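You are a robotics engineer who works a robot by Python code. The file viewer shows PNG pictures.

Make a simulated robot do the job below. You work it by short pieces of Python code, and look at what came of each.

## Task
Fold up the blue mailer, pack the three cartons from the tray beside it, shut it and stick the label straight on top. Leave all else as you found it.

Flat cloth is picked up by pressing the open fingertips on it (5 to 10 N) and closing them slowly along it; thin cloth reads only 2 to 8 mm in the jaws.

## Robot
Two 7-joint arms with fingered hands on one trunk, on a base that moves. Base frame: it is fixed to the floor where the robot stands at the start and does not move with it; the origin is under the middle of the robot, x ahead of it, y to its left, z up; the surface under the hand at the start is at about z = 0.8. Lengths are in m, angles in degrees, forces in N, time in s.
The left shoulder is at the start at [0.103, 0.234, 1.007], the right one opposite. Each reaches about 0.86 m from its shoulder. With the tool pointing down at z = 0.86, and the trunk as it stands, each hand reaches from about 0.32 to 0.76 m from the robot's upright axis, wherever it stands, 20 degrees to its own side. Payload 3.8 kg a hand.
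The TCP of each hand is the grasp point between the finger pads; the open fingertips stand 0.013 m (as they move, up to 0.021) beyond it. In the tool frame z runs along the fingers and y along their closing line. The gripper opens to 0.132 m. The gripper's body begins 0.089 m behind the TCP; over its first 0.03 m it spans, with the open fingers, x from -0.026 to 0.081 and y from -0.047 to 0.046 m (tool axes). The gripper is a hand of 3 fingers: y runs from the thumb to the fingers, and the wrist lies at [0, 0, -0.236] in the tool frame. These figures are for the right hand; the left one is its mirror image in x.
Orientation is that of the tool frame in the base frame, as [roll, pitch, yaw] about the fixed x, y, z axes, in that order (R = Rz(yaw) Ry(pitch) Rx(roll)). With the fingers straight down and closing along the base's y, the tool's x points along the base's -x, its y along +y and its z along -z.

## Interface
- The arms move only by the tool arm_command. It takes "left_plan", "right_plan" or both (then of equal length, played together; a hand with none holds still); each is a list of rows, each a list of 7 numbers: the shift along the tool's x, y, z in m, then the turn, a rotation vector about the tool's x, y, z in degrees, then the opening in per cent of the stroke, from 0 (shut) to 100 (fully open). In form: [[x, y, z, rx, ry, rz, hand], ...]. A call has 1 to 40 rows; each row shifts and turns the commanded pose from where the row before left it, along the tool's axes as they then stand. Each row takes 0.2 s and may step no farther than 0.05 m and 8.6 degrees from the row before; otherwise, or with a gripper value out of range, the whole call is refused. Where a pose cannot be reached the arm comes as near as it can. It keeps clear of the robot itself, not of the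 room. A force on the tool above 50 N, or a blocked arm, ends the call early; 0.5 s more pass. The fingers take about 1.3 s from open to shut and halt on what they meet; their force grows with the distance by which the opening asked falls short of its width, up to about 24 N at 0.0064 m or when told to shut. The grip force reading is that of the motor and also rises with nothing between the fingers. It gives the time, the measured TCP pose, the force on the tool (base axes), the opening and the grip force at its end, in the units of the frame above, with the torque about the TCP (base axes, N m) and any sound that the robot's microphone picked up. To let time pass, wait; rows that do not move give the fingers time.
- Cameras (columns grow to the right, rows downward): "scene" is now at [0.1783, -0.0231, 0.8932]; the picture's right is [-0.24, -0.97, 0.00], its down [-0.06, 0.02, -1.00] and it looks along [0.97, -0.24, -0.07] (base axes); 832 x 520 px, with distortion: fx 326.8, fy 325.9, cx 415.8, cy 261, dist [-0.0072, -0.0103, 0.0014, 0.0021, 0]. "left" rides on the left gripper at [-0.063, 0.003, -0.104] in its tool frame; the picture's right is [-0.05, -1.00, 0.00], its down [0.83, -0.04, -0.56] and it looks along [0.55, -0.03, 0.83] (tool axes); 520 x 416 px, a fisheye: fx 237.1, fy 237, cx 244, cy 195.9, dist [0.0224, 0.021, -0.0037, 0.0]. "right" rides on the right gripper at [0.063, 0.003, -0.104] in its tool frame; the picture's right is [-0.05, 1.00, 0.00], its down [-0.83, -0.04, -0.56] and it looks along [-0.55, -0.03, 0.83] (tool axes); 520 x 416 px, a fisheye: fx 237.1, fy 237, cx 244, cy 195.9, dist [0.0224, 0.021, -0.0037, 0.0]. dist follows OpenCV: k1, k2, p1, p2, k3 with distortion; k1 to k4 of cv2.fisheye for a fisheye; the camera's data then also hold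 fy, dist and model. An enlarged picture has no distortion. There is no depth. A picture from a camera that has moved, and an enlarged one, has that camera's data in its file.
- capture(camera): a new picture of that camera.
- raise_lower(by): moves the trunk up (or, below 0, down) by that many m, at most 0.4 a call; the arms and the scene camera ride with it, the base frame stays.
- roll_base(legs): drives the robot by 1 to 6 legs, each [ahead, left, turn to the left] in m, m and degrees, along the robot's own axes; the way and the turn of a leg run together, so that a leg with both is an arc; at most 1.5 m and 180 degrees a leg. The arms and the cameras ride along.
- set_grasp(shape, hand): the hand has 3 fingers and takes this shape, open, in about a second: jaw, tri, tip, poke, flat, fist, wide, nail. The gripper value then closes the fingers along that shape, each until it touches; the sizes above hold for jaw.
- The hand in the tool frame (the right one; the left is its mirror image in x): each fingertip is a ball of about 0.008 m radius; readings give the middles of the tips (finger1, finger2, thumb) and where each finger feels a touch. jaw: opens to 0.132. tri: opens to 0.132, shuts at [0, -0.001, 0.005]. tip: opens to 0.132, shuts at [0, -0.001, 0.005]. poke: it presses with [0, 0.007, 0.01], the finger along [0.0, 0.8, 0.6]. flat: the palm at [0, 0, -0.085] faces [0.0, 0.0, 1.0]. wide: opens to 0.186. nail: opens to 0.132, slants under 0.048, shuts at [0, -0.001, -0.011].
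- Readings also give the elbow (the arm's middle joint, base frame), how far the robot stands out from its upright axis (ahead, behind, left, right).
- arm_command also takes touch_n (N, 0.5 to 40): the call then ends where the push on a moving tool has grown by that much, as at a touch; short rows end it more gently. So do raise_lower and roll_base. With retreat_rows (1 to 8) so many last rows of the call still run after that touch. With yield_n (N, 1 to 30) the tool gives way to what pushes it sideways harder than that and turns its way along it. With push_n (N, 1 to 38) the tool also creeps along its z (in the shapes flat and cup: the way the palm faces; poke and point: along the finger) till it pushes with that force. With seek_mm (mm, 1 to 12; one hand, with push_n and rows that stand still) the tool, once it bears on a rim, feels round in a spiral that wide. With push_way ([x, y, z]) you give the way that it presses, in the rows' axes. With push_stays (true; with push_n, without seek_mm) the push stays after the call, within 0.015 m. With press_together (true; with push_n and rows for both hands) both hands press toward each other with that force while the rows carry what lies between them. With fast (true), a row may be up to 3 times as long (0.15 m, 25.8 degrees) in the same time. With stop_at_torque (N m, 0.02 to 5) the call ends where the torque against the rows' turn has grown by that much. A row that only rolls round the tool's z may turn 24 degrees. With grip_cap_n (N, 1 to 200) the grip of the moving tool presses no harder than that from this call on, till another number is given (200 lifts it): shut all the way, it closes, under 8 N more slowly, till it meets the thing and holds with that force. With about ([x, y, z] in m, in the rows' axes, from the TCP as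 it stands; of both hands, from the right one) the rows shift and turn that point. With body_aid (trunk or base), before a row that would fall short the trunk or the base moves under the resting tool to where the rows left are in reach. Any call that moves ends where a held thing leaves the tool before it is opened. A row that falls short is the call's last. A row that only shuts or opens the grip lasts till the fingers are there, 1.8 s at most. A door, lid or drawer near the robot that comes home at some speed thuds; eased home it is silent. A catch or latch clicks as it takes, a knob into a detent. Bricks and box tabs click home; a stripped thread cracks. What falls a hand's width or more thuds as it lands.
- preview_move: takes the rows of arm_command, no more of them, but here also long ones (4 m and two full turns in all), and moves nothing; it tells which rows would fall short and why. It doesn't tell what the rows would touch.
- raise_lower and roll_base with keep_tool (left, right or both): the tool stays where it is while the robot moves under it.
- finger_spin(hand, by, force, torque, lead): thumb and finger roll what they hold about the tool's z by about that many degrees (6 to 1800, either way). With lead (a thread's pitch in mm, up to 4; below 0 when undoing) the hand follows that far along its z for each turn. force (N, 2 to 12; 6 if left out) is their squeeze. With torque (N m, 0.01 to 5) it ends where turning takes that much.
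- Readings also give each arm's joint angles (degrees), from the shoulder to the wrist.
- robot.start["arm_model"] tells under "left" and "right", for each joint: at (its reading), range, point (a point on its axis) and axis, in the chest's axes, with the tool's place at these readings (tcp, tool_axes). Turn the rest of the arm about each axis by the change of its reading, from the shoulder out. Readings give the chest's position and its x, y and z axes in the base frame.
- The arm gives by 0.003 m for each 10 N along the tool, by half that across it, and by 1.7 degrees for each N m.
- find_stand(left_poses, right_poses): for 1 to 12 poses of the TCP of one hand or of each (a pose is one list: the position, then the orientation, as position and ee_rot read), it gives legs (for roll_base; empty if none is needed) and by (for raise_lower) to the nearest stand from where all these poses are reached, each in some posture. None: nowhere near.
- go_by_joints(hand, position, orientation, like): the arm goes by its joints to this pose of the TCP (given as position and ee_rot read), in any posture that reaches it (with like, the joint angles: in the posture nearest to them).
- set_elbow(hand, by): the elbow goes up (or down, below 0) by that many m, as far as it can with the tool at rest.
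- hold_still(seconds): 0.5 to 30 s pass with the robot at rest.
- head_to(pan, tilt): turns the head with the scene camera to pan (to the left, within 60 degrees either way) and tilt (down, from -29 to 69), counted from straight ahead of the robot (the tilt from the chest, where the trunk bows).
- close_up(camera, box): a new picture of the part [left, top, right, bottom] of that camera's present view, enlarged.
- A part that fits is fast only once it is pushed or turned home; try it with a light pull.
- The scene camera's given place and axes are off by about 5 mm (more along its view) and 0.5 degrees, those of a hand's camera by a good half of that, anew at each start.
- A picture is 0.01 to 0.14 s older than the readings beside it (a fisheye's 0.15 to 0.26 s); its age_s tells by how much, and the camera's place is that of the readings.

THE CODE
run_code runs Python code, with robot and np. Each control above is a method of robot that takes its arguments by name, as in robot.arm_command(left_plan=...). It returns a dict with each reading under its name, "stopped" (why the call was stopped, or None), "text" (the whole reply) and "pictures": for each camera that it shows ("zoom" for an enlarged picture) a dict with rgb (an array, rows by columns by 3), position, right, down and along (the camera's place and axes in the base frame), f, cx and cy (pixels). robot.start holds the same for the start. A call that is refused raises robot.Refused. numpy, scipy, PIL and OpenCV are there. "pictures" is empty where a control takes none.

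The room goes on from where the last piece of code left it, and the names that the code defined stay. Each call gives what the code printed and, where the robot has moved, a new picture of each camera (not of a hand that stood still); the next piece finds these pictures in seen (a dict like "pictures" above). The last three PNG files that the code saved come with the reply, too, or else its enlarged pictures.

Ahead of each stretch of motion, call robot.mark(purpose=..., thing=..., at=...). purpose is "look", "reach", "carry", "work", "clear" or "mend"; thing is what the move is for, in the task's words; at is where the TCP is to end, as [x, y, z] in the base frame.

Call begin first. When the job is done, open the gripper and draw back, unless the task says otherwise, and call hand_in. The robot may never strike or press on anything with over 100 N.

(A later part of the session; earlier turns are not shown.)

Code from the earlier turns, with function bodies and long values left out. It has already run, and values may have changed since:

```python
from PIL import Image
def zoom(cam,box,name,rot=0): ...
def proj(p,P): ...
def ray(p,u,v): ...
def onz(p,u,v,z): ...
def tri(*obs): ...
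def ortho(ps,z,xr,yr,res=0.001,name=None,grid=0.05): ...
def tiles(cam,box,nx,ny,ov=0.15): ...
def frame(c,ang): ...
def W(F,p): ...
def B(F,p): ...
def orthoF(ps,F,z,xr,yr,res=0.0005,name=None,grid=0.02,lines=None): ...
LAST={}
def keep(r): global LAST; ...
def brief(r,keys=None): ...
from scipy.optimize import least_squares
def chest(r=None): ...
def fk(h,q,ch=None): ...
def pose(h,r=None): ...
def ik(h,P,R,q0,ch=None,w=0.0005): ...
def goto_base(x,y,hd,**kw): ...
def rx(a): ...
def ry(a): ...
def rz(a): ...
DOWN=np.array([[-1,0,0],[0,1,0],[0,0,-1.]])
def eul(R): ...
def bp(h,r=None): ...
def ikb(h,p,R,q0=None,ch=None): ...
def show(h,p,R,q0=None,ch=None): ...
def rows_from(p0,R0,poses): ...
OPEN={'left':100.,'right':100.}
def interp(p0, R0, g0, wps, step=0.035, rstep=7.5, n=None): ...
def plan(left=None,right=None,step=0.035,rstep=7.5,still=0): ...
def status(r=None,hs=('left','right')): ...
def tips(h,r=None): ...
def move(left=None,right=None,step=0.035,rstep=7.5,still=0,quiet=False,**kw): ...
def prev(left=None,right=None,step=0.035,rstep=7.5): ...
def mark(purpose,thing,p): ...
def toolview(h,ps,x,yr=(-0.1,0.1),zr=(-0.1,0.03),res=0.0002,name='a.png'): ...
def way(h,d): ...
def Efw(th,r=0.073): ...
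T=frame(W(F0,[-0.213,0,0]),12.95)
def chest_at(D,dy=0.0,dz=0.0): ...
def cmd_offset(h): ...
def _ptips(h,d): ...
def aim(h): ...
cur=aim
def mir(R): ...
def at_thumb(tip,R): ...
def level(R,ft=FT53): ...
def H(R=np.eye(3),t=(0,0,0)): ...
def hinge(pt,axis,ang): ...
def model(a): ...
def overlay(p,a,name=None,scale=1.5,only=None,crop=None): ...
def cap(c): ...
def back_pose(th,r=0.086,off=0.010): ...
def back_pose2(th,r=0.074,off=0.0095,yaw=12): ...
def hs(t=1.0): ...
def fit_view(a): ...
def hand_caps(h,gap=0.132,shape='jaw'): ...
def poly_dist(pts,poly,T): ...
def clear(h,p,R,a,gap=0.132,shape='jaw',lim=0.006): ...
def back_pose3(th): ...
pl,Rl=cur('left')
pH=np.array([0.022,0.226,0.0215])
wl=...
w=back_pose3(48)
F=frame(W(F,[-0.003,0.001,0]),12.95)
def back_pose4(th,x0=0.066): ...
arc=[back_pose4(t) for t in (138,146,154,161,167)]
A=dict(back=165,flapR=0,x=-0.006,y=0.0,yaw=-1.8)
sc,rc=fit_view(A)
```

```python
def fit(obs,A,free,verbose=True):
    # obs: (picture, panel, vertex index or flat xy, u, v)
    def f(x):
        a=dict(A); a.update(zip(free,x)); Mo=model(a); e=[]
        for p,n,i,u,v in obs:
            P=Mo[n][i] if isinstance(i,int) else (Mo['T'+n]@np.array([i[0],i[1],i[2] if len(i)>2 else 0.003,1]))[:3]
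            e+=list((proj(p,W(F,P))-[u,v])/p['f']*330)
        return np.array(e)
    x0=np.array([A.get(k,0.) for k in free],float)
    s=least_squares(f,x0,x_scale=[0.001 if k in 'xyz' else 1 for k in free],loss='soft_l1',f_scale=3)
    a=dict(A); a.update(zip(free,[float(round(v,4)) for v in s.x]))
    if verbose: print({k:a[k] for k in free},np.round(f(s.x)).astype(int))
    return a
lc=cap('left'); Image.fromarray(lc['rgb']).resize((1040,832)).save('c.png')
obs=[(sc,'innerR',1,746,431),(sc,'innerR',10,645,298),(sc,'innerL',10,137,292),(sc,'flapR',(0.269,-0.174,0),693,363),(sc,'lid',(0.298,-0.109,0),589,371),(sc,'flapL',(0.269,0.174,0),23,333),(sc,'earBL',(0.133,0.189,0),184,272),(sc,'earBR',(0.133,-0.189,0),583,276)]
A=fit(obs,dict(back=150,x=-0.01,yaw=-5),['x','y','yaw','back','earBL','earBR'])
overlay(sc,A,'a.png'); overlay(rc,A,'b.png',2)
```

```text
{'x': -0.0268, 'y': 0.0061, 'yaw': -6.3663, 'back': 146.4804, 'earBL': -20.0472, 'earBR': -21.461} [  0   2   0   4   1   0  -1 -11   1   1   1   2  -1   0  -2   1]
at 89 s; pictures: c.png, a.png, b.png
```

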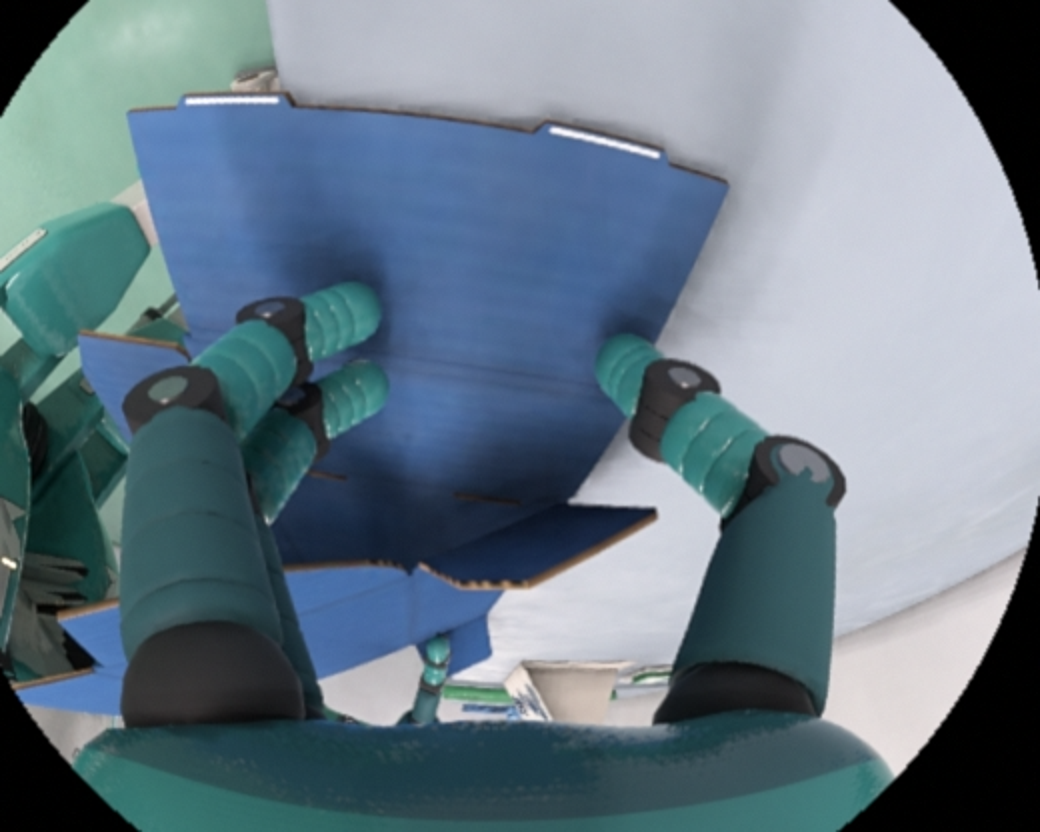

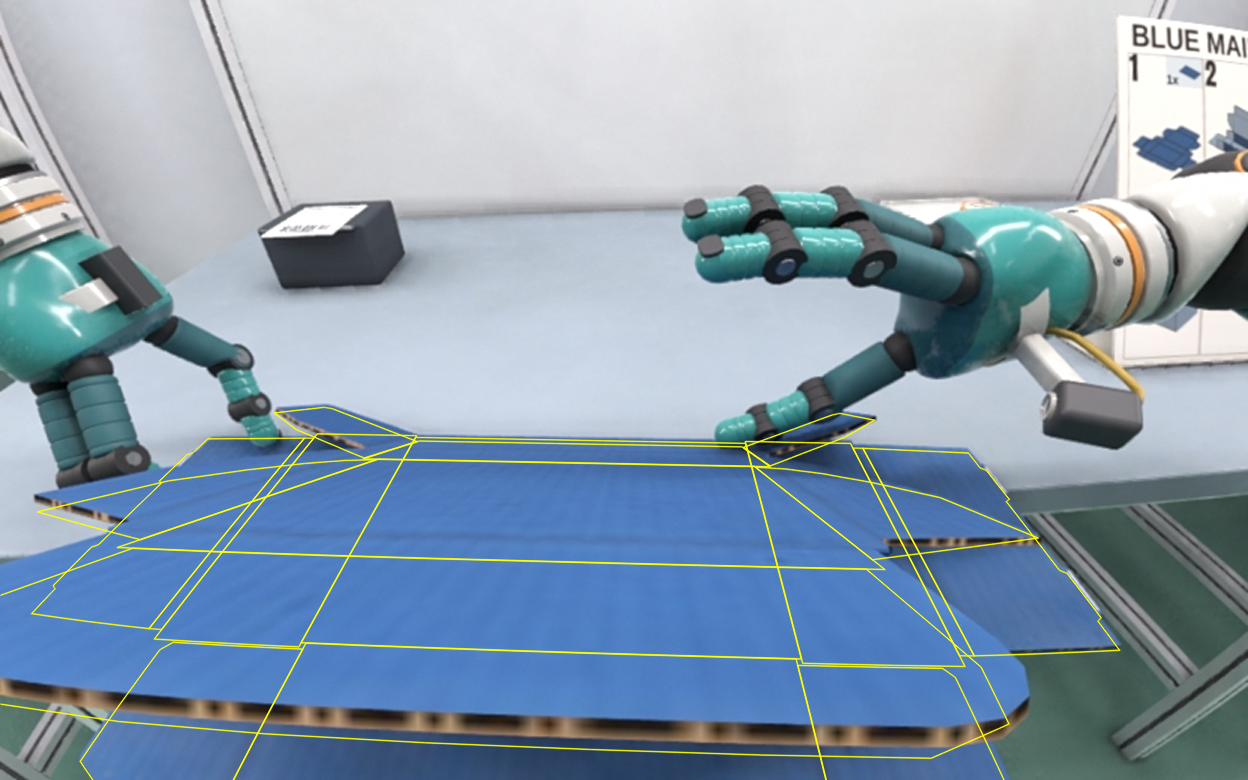

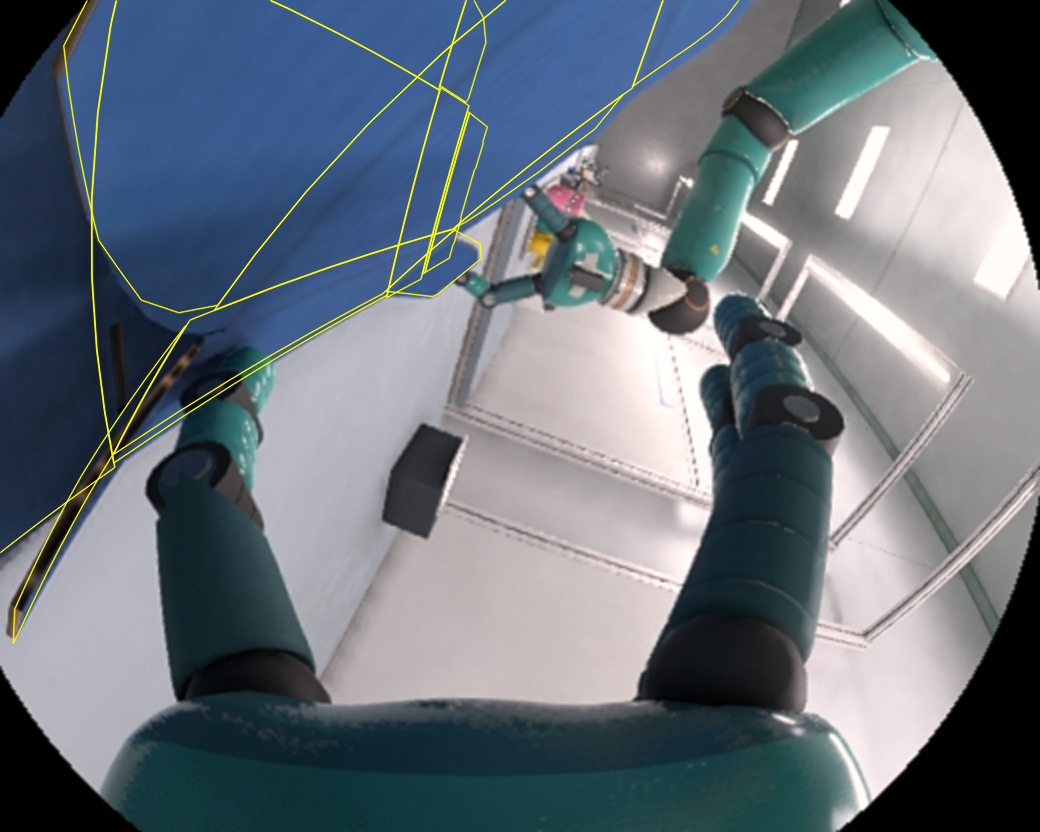

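```python
def reframe(A):
    global F
    F=frame(W(F,[A.get('x',0),A.get('y',0),0]),F['ang']+A.get('yaw',0))
    A=dict(A); A.update(x=0.,y=0.,yaw=0.); A['ex']=float(-B(T,F['c'])[0]); print('centre in bench frame',np.round(B(T,F['c']),4),'turned',round(F['ang']-T['ang'],1))
    return A
A=reframe(A)
print(np.round(tips('right')*1000))
def back_pose5(th):
    r=np.interp(th,[60,115,145],[0.082,0.084,0.055]); off=0.0095
    al=np.interp(th,[60,100,145],[12,12,15]); t=np.interp(th,[60,85,112,128,145],[104,110,108,95,80]); yaw=np.interp(th,[100,145],[6,10])
    a=np.radians(th); tip=np.array([0.076+r*np.cos(a)+off*np.sin(a),-0.097,0.0015+r*np.sin(a)-off*np.cos(a)])
    R=ry(-al)@rz(yaw)@rx(t)@DOWN
    return at_thumb(tip,R),R,100
arc=[back_pose5(t) for t in (140,131,122,112,102,92,82,72,64)]
prev(right=arc)
mark('clear','back wall of the blue mailer',arc[-1][0])
r=move(right=arc,still=4)
status(hs=['left'])
A.update(back=75,earBL=0,earBR=0)
sc,rc=fit_view(A)
```

```text
centre in bench frame [-0.0063  0.0167  0.    ] turned -6.4
[[-23. -70. 176.]
 [  0. -66. 182.]
 [ 37. -97.  46.]]
12 rows; every row is in reach
right fingertips at the last pose, as now bent (base frame): [[0.442, -0.324, 1.012], [0.465, -0.318, 1.017], [0.475, -0.281, 0.873]]
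t 94.9 stopped: None
  right p [ 107.2 -122.5  146.8] z [-0.15  0.96  0.24] y [-0.17 -0.27  0.95] F [ 0.2 -3.6  4.8] T [0.2  0.12 0.09] gap 0.1319 grip 0.1 q [  38   32  -15   64  140  -85 -108]
   left_mean force : [-2.29, -0.03, 29.7]
   left_still pressing with : 30
   left_touch : [[-0.0161, 0.0375, 0.0139], None, [-0.0053, -0.0401, 0.0142]]
   right_mean force : [1.1, -5.52, 6.39]
   right_touch : [[0.0136, 0.0694, 0.007], None, None]
   right joints allow a turn about the tool's z of : [290.0, -70.0]
t 94.9 stopped: None
  left p [ 28.8 221.4  19.9] z [-0.01 -0.3  -0.95] y [-0.99 -0.1   0.05] F [-1.4 -0.  28.3] T [ 0.16  0.11 -0.17] gap 0.0557 grip 0.1 q [ 56  64 -55  98 -91  73  41]
   left_mean force : [-2.29, -0.03, 29.7]
   left_still pressing with : 30
   left_touch : [[-0.0161, 0.0375, 0.0139], None, [-0.0053, -0.0401, 0.0142]]
   right_mean force : [1.1, -5.52, 6.39]
   right_touch : [[0.0136, 0.0694, 0.007], None, None]
   right joints allow a turn about the tool's z of : [290.0, -70.0]
at 95 s; pictures: scene, right, a.png, b.png
```

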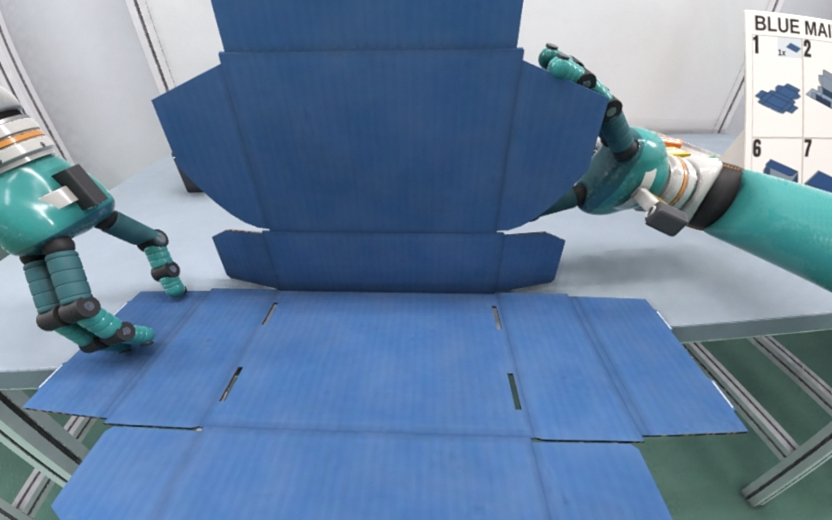

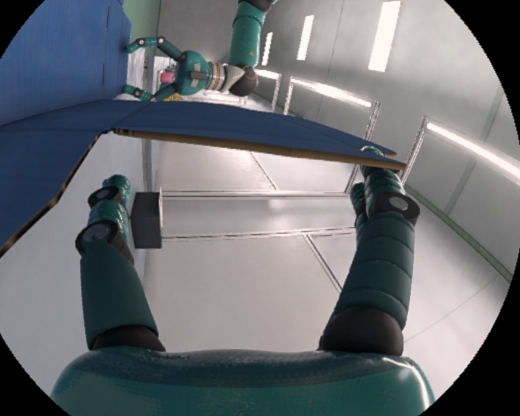

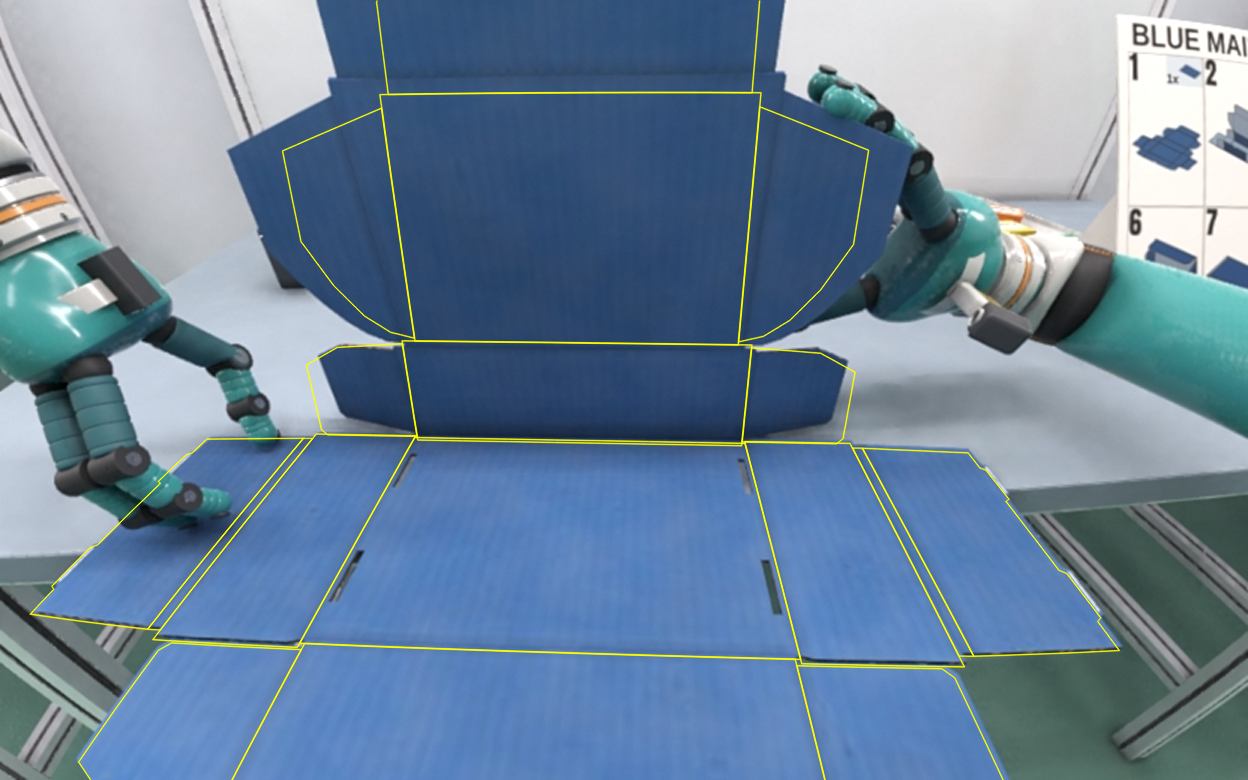

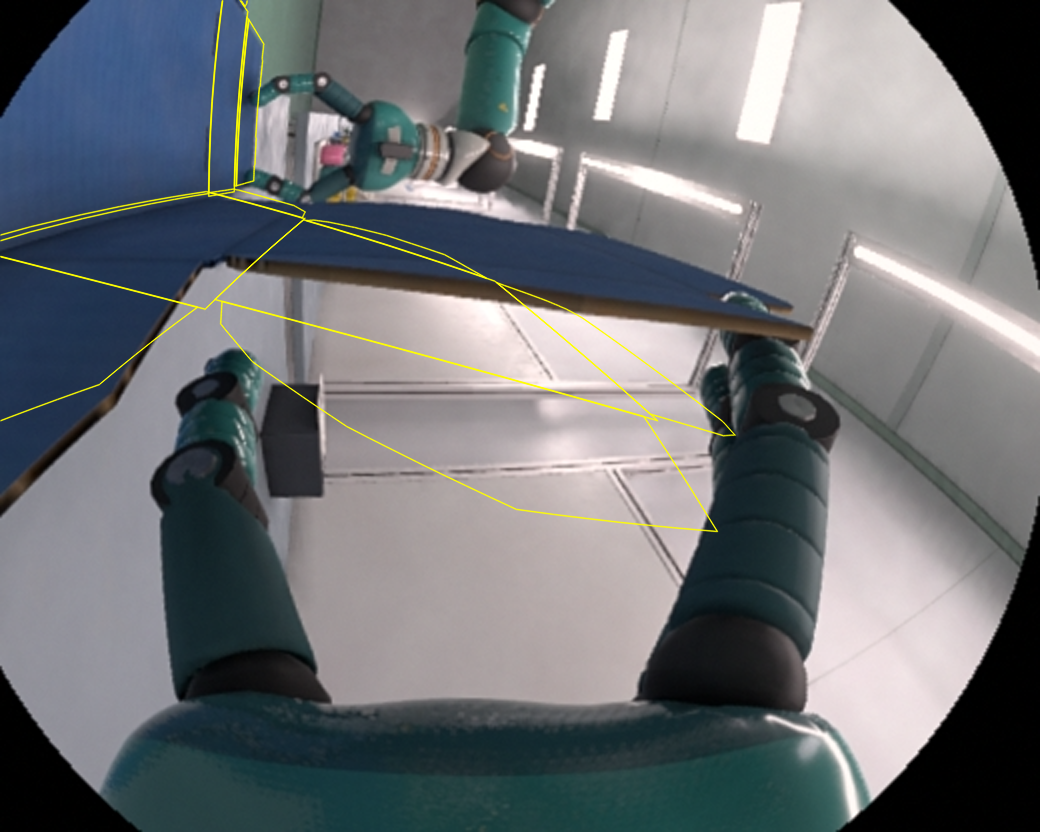

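```python
pr,Rr=cur('right')
mark('clear','back wall of the blue mailer',pr+[0.004,-0.012,0.012])
r=move(right=[(pr+[0.0,-0.008,0.008],None,None),(pr+[0.004,-0.012,0.014],None,None)],still=4)
print(np.round(tips('right')*1000))
A.update(back=80,earBL=-20,earBR=-20)
sc,rc=fit_view(A)
```

```text
t 96.9 stopped: None
  right p [ 109.8 -131.5  156.8] z [-0.15  0.96  0.23] y [-0.18 -0.26  0.95] F [-0.3 -1.6  0. ] T [-0.01  0.   -0.02] gap 0.1318 grip 0.0 q [  38   33  -14   65  141  -85 -107]
   left_mean force : [-1.82, -0.64, 29.76]
   left_still pressing with : 30
   left_touch : [[-0.0162, 0.037, 0.0139], None, [-0.0045, -0.04, 0.0137]]
   right_mean force : [0.02, -0.16, -0.09]
   right joints allow a turn about the tool's z of : [290.0, -70.0]
[[  84. -146.  226.]
 [ 108. -145.  230.]
 [ 123. -107.   87.]]
at 97 s; pictures: scene, right, a.png, b.png
```

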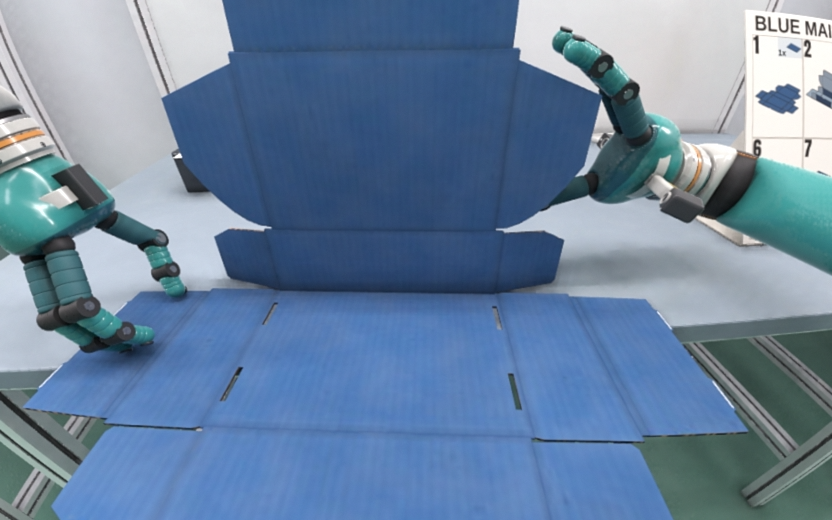

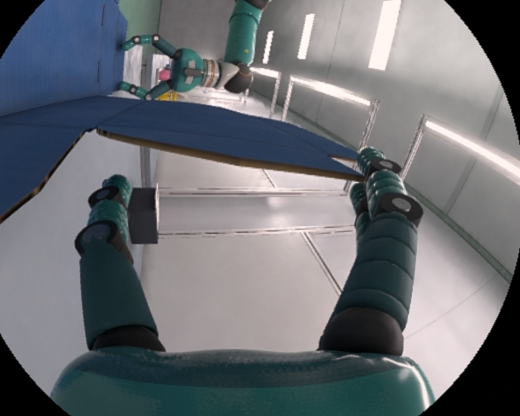

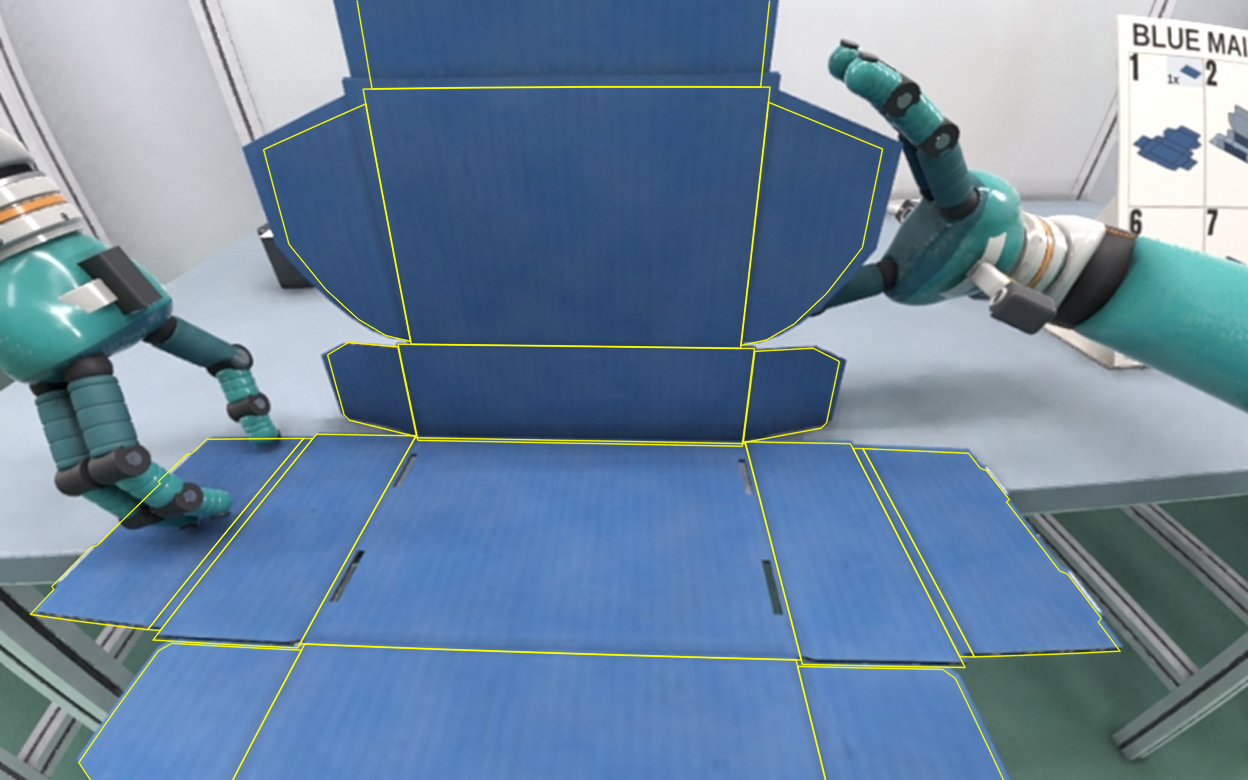

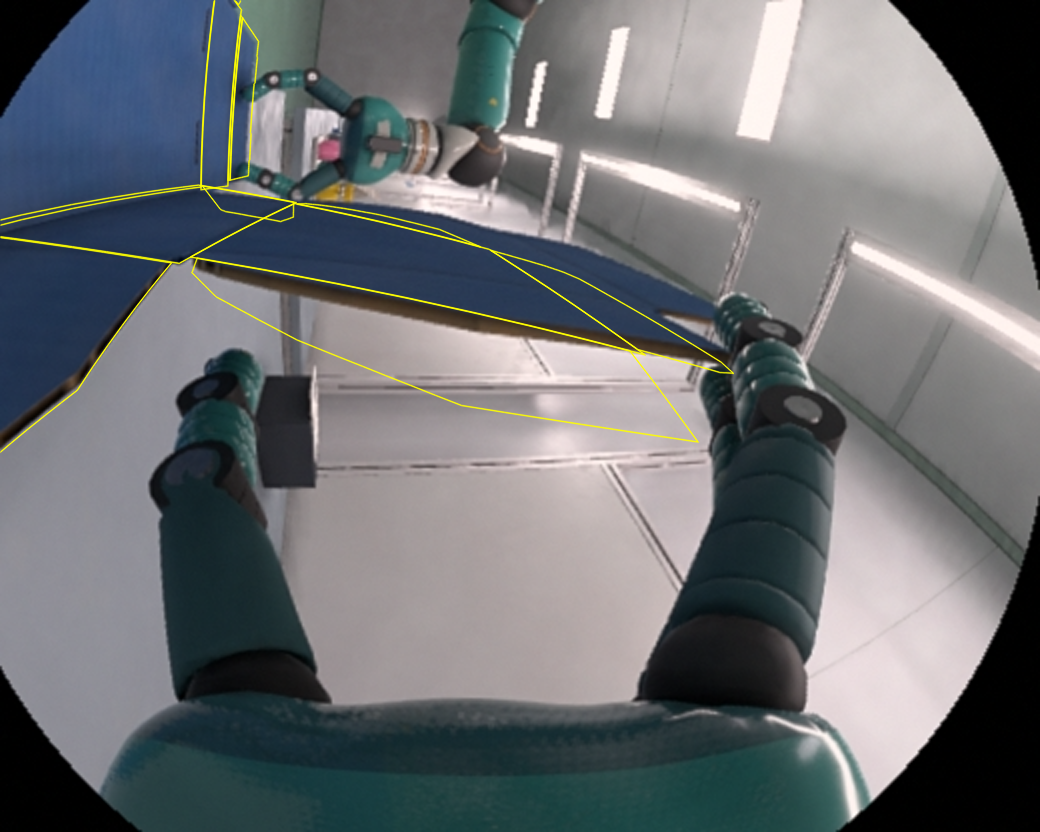

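```python
A.update(back=83,flapR=6)
def tp(tip,t,yaw=0,al=0,g=100):
    R=ry(-al)@rz(yaw)@rx(t)@DOWN; return (at_thumb(tip,R),R,g)
def check(h,wps,a,lim=0.004,shape='jaw',start=None):
    p,R=start or cur(h)
    for i,w in enumerate(interp(p,R,OPEN[h],wps,0.015,4)):
        c=clear(h,w[0],w[1],a,w[2]*0.00132,shape,lim)
        if c: print('  ',i,np.round(w[0],3),c)
w1=[tp([0.125,-0.225,0.075],92,4,8),tp([0.07,-0.245,0.06],80,0,0)]
check('right',w1,A); prev(right=w1)
mark('clear','back wall of the blue mailer',w1[-1][0])
r=move(right=w1)
bx,by,bh=LAST['robot x, y, heading']; print(B(T,[bx,by,0.8]))
st=W(T,[-0.46,0.018,0])
mark('reach','front wall of the blue mailer',w1[-1][0]+[-0.06,0,0])
r=goto_base(st[0],st[1],13.0,keep_tool='left')
status(); print(B(T,list(r['robot x, y, heading'][:2])+[0.8]))
```

```text
5 rows; every row is in reach
right fingertips at the last pose, as now bent (base frame): [[0.427, -0.408, 1.007], [0.451, -0.405, 1.007], [0.442, -0.433, 0.86]]
t 99.1 stopped: None
  right p [  70.1 -237.4  135.2] z [ 0.    0.98 -0.18] y [-0.    0.18  0.98] F [ 0.4 -1.5 -1.1] T [-0.04 -0.03  0.02] gap 0.1318 grip 0.2 q [ 22  56 -12  88 136 -72 -87]
   left_still pressing with : 30
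   left_touch : [[-0.0159, 0.0356, 0.0145], None, [-0.0049, -0.0412, 0.0127]]
   right joints allow a turn about the tool's z of : [270.0, -100.0]
[-0.39361889  0.00557721  0.        ]
t 101.8 stopped: None
  left p [ 29.3 222.6  19.9] z [-0.01 -0.3  -0.95] y [-0.99 -0.1   0.05] F [-1.3  0.8 30.7] T [ 0.2   0.13 -0.08] gap 0.0553 grip 0.1 q [ 63  55 -56  81 -90  76  34]
  right p [   1.8 -234.1  136.5] z [ 0.    0.98 -0.17] y [-0.    0.17  0.98] F [ 1.  -0.3 -0.2] T [-0.01  0.03  0.01] gap 0.1318 grip 0.0 q [ 22  56 -12  88 136 -72 -87]
   left_still pressing with : 30
   left_touch : [[-0.0158, 0.0361, 0.0146], None, [-0.0056, -0.041, 0.0141]]
[-0.46529693  0.01559511  0.        ]
at 102 s; pictures: scene, right
```

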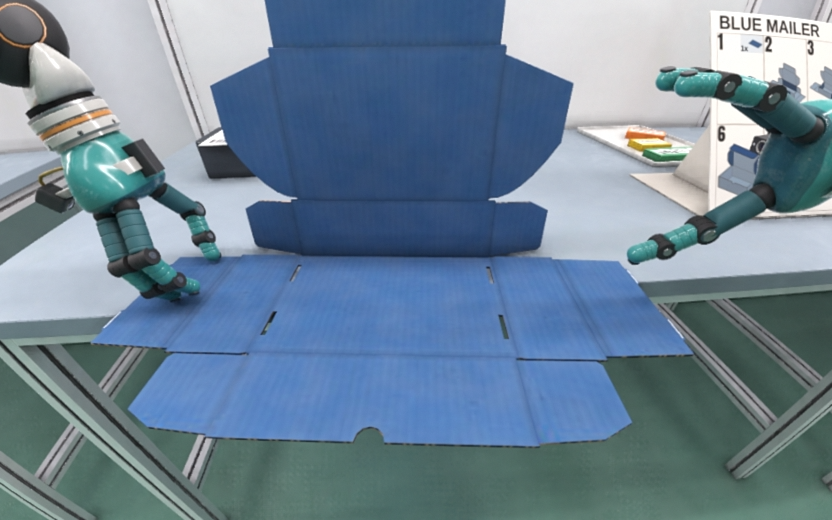

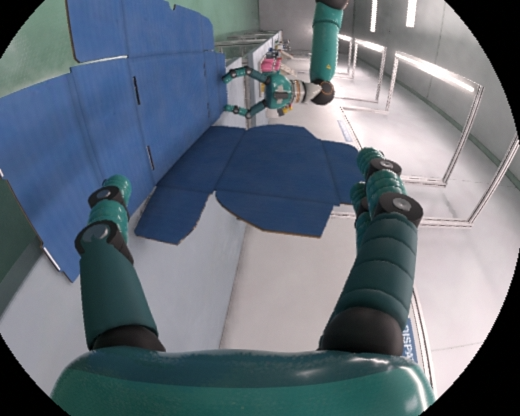

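```python
sc=cap('scene')
A=fit([(sc,'innerR',1,693,354),(sc,'innerR',10,619,261),(sc,'innerL',1,91,342),(sc,'front',1,539,445),(sc,'front',5,216,436),(sc,'lid',1,506,45),(sc,'lid',2,269,47)],A,['x','y','yaw','back'])
A=reframe(A)
w=[tp([-0.085,-0.235,0.03],72,-5),tp([-0.095,-0.222,-0.012],68,-5)]
w2=[tp([-0.029,-0.230,-0.012],68,2)]
check('right',w,A); prev(right=w+w2)
mark('mend','blue mailer',w2[-1][0])
r=move(right=w,step=0.03)
r=move(right=w2,step=0.012)
status(hs=['left'])
```

```text
{'x': 0.0023, 'y': -0.0017, 'yaw': 0.1602, 'back': 85.8799} [ 0  0 -1  1  0  1  2 -1 -8 -1  2  5  1  4]
centre in bench frame [-0.0042  0.0148  0.    ] turned -6.2
7 rows; every row is in reach
right fingertips at the last pose, as now bent (base frame): [[0.325, -0.377, 0.926], [0.349, -0.373, 0.926], [0.345, -0.43, 0.788]]
t 103.5 stopped: None
  right p [ -94.  -196.    59.8] z [ 0.08  0.93 -0.37] y [0.03 0.37 0.93] F [-0.5  0.1 -0.1] T [0.01 0.01 0.  ] gap 0.1318 grip 0.0 q [  5  60 -15 112 122 -51 -81]
   left_still pressing with : 30
   left_touch : [[-0.0159, 0.0358, 0.0143], None, [-0.0053, -0.0408, 0.0134]]
   right joints allow a turn about the tool's z of : [280.0, -100.0]
t 105.3 stopped: None
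  right p [ -29.5 -203.7   58.2] z [-0.03  0.93 -0.37] y [-0.01  0.37  0.93] F [-3.3 -0.8 -0.4] T [ 0.01  0.14 -0.1 ] gap 0.1318 grip 0.1 q [ 21  56 -20  93 125 -66 -86]
   left_still pressing with : 30
   left_touch : [[-0.0158, 0.0362, 0.014], None, [-0.0046, -0.0421, 0.014]]
   right_touch : [None, None, [-0.0085, -0.0697, -0.0171]]
   right joints allow a turn about the tool's z of : [280.0, -90.0]
t 105.3 stopped: None
  left p [ 28.5 223.8  19.5] z [-0.01 -0.31 -0.95] y [-0.99 -0.12  0.05] F [ 0.1 -1.9 30.7] T [0.22 0.18 0.43] gap 0.0562 grip 0.0 q [ 63  54 -56  81 -90  76  34]
   left_still pressing with : 30
   left_touch : [[-0.0158, 0.0362, 0.014], None, [-0.0046, -0.0421, 0.014]]
   right_touch : [None, None, [-0.0085, -0.0697, -0.0171]]
   right joints allow a turn about the tool's z of : [280.0, -90.0]
at 105 s; pictures: scene, right
```

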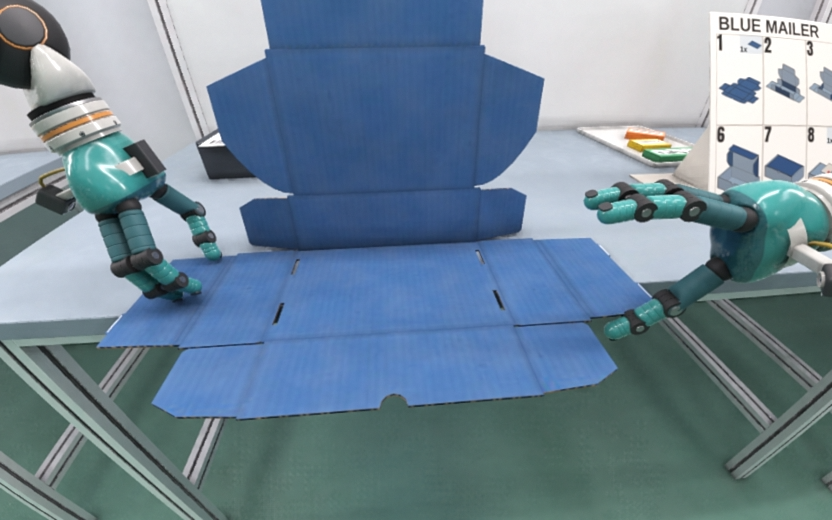

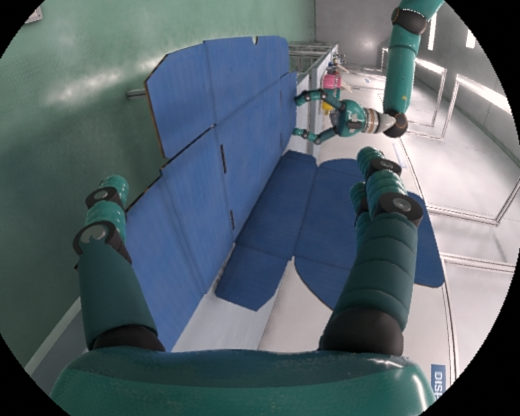

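```python
sc=cap('scene')
A=fit([(sc,'innerR',10,592,238),(sc,'innerL',1,98,346),(sc,'front',1,545,393),(sc,'front',5,239,418),(sc,'lid',1,484,45),(sc,'lid',2,265,48),(sc,'floor',1,477,241),(sc,'floor',0,513,325),(sc,'floor',3,263,341)],A,['x','y','yaw','back'])
A=reframe(A)
RH_L=level(ry(-4)@rz(180)@DOWN)
pH=np.array([0.026,0.058,0.0205])
pl,Rl=cur('left')
wl=[(pl+[0,0,0.035],None,45),([0.015,0.14,0.05],level(mir(rx(8)@rz(45)@DOWN)),50),(pH+[0,0,0.018],RH_L,53),(pH+[0,0,0.004],RH_L,53)]
wr=[tp([-0.115,-0.228,-0.014],70,-10),tp([-0.175,-0.19,-0.02],73,-25),tp([-0.175,-0.10,-0.022],76,-38),tp([-0.137,-0.062,-0.02],76,-38)]
check('left',wl,A); check('right',wr,A); prev(wl,wr)
def front_pose(th):
    r=np.interp(th,[0,40,148],[0.061,0.061,0.060]); off=np.interp(th,[0,30,60],[0.014,0.011,0.0095])
    a=np.radians(th); tip=np.array([-0.076-r*np.cos(a)-off*np.sin(a),-0.062,0.0015+r*np.sin(a)-off*np.cos(a)])
    return tp(tip,76,np.interp(th,[0,148],[-38,-25]))
for th in (0,10,20,40,60,90,120,135,146):
    p,R,_=front_pose(th); print(th,clear('right',p,R,dict(A,front=th,earFR=-20*(th>130)),lim=0.004))
prev(right=wr+[front_pose(t) for t in range(0,150,12)])
```

```text
{'x': 0.0264, 'y': 0.0016, 'yaw': 6.2721, 'back': 84.6323} [-2  0 -2  0 -1  0  0 -1  2  4  1  4  1  0  3 -1  0  0]
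centre in bench frame [0.0222 0.0135 0.    ] turned 0.1
   0 [0.022 0.223 0.014] {'fing3-innerL': -3, 'fing3-table': 0, 'thumb3-innerL': -4, 'thumb3-table': -1}
   16 [-0.138 -0.06   0.054] {'thumb2-front': 3, 'thumb3-front': 4}
   17 [-0.128 -0.051  0.054] {'thumb1-front': 3, 'thumb2-front': -3, 'thumb3-front': 1}
16 rows; every row is in reach
left fingertips at the last pose, as now bent (base frame): [[0.382, -0.171, 0.819], [0.405, -0.164, 0.821], [0.377, -0.096, 0.82]]
right fingertips at the last pose, as now bent (base frame): [[0.258, -0.248, 0.924], [0.28, -0.258, 0.924], [0.253, -0.287, 0.779]]
0 {'thumb2-front': -8, 'thumb3-front': -7}
10 {'thumb2-front': -7, 'thumb3-front': -6}
20 {'thumb2-front': -5, 'thumb3-front': -4}
40 {'thumb2-front': -1, 'thumb3-front': -1}
60 {'thumb2-front': 2, 'thumb3-front': -1}
90 {'thumb3-front': 0}
120 {'thumb3-front': 0}
135 {'thumb3-front': 0}
146 {'thumb3-front': 1}
22 rows; every row is in reach
right fingertips at the last pose, as now bent (base frame): [[0.351, -0.225, 0.989], [0.374, -0.23, 0.989], [0.355, -0.264, 0.844]]
at 105 s; pictures: scene
```

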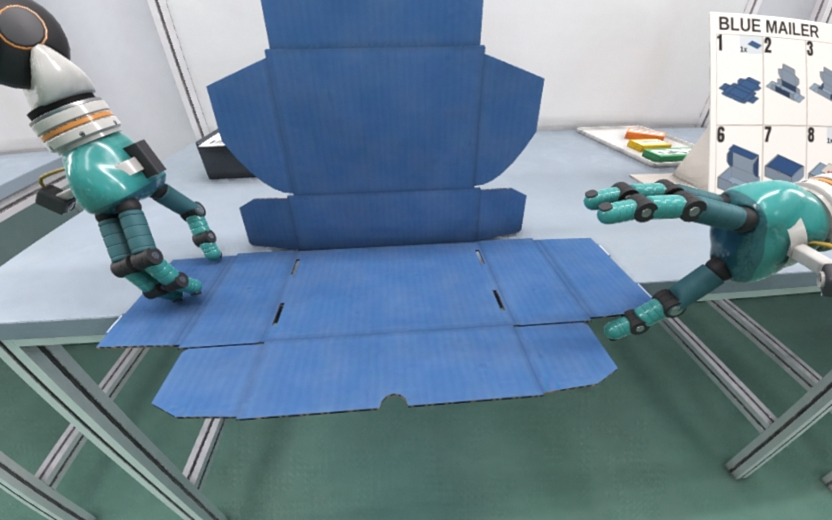

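```python
wr[-1]=tp([-0.142,-0.068,-0.027],78,-38)
check('right',wr,A)
mark('reach','front wall of the blue mailer',wr[-1][0])
r=move(wl,wr)
mark('work','blue mailer',pH)
r=move(left=[(pH+[0,0,-0.003],None,None)],step=0.004,still=3,push_n=30,push_stays=True,push_way=way('left',[0,0,-1]))
print(np.round(tips('left')*1000,1),np.round(tips('right')[2]*1000,1))
sc,rc=fit_view(A)
```

```text
t 109.6 stopped: None
  left p [27.4 57.4 25. ] z [ 0.06 -0.02 -1.  ] y [-0.   -1.    0.02] F [-0.  -0.1  0.4] T [ 0.02 -0.   -0.01] gap 0.0686 grip 0.2 q [  74   31  -62   81 -114   88  152]
  right p [-135.1  -59.2   47.3] z [ 0.6   0.77 -0.21] y [0.13 0.16 0.98] F [0.4 0.4 0. ] T [-0.01  0.02  0.01] gap 0.1314 grip 0.1 q [ -2  39 -29 126  62 -18 -37]
   left joints allow a turn about the tool's z of : [320.0, -20.0]
   right joints allow a turn about the tool's z of : [200.0, -290.0]
t 111.1 stopped: None
  left p [28.3 56.5 16.8] z [ 0.07 -0.01 -1.  ] y [-0.   -1.    0.01] F [-4.3  2.8 33. ] T [0.23 0.37 0.05] gap 0.0685 grip 0.0 q [  74   30  -62   80 -114   87  151]
   left_mean force : [-3.41, 1.21, 30.27]
   left_still pressing with : 30
   left_touch : [[-0.0153, 0.042, 0.0127], None, [-0.005, -0.0491, 0.0126]]
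   right_mean force : [-0.16, -0.02, 0.14]
   left joints allow a turn about the tool's z of : [320.0, -50.0]
[[ 16.6  15.6  12.8]
 [ 40.9  13.6  13.1]
 [ 28.4 100.8  12.6]] [-143.   -68.9  -28.8]
at 111 s; pictures: scene, right, left, a.png, b.png
```

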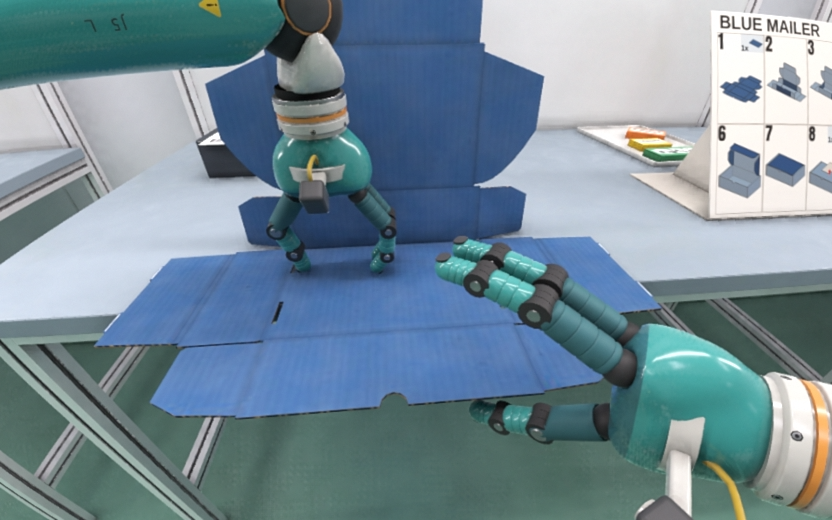

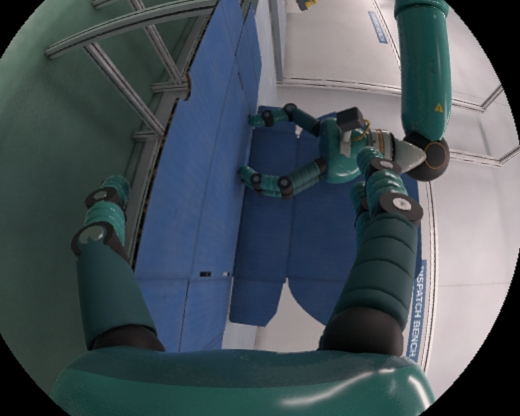

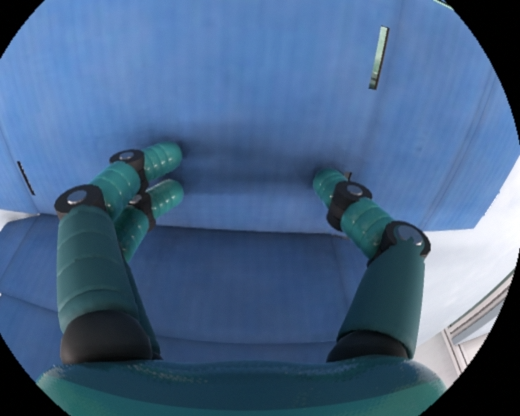

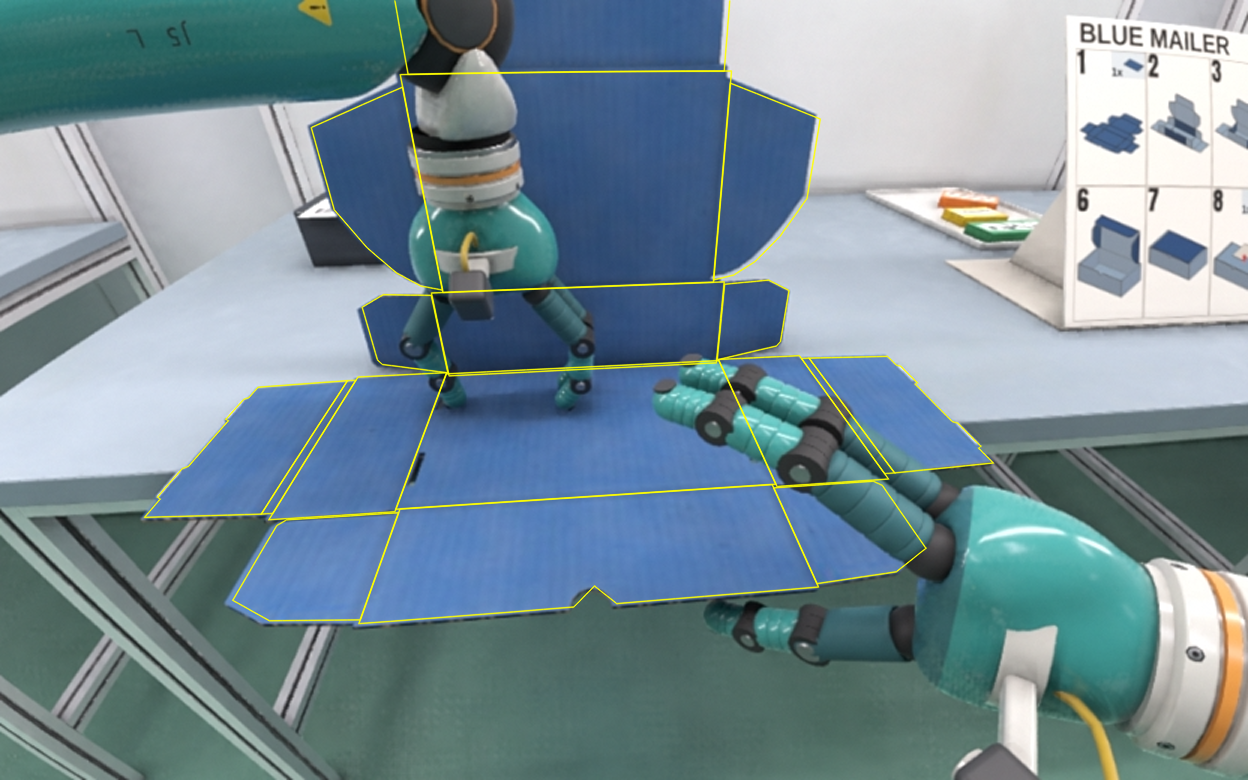

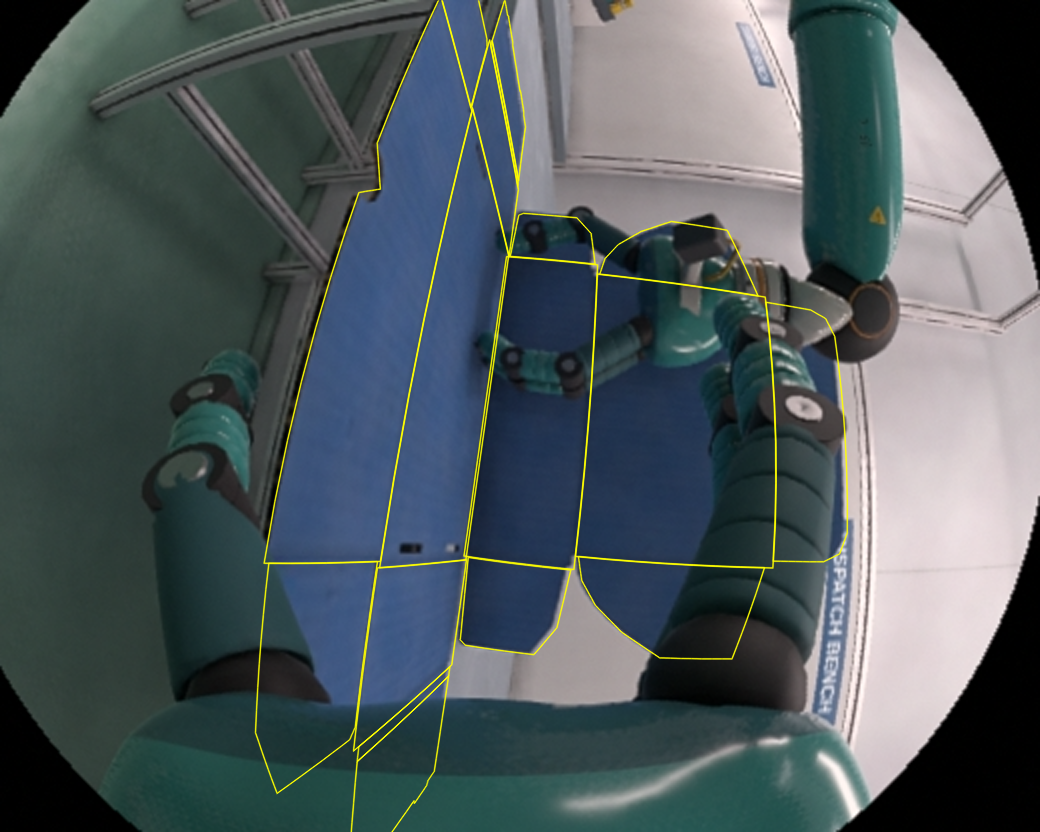

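```python
arc=[front_pose(t) for t in (-8,2,12,24,36,48,60,72,84,96,108,118,126)]
mark('work','front wall of the blue mailer',front_pose(146)[0])
r=move(right=arc)
print(np.round(tips('right')[2]*1000,1))
r=move(right=[front_pose(t) for t in (131,136,141,146,151,156)],touch_n=10)
print(np.round(tips('right')[2]*1000,1))
A.update(front=145)
sc,rc=fit_view(A)
```

```text
t 114.2 stopped: None
  right p [-44.3 -48.2 132.3] z [ 0.44  0.87 -0.24] y [0.11 0.21 0.97] F [-3.2  0.   1.8] T [ 0.03  0.21 -0.01] gap 0.1312 grip 0.1 q [ 21  41 -22 119  80 -37 -36]
   left_still pressing with : 30
   left_touch : [[-0.0158, 0.0438, 0.0144], None, [-0.0053, -0.0477, 0.0123]]
   right_touch : [None, None, [-0.0055, -0.0789, 0.0129]]
   right joints allow a turn about the tool's z of : [220.0, -360.0]
[-50.4 -57.2  61.3]
t 115.9 stopped: stopped in row 6 (right hand): the force on the tool changed by as much as was asked; the commanded pose now lies on the row's line, as far along as the tool got
  right p [-29.6 -46.2 127.4] z [ 0.41  0.88 -0.24] y [0.11 0.21 0.97] F [-2.3  1.5  5.6] T [ 0.09  0.24 -0.02] gap 0.1311 grip 0.1 q [ 23  40 -22 114  86 -38 -42]
   left_still pressing with : 30
   left_touch : [[-0.0156, 0.0449, 0.0141], None, [-0.0045, -0.0494, 0.0132]]
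   right_touch : [None, None, [-0.005, -0.0834, 0.0111]]
   right joints allow a turn about the tool's z of : [220.0, -130.0]
   stopped in row 6 (right hand) : the force on the tool changed by as much as was asked; the commanded pose now lies on the row's line, as far along as the tool got
[-36.2 -58.   53.6]
at 116 s; pictures: scene, right, a.png, b.png
```

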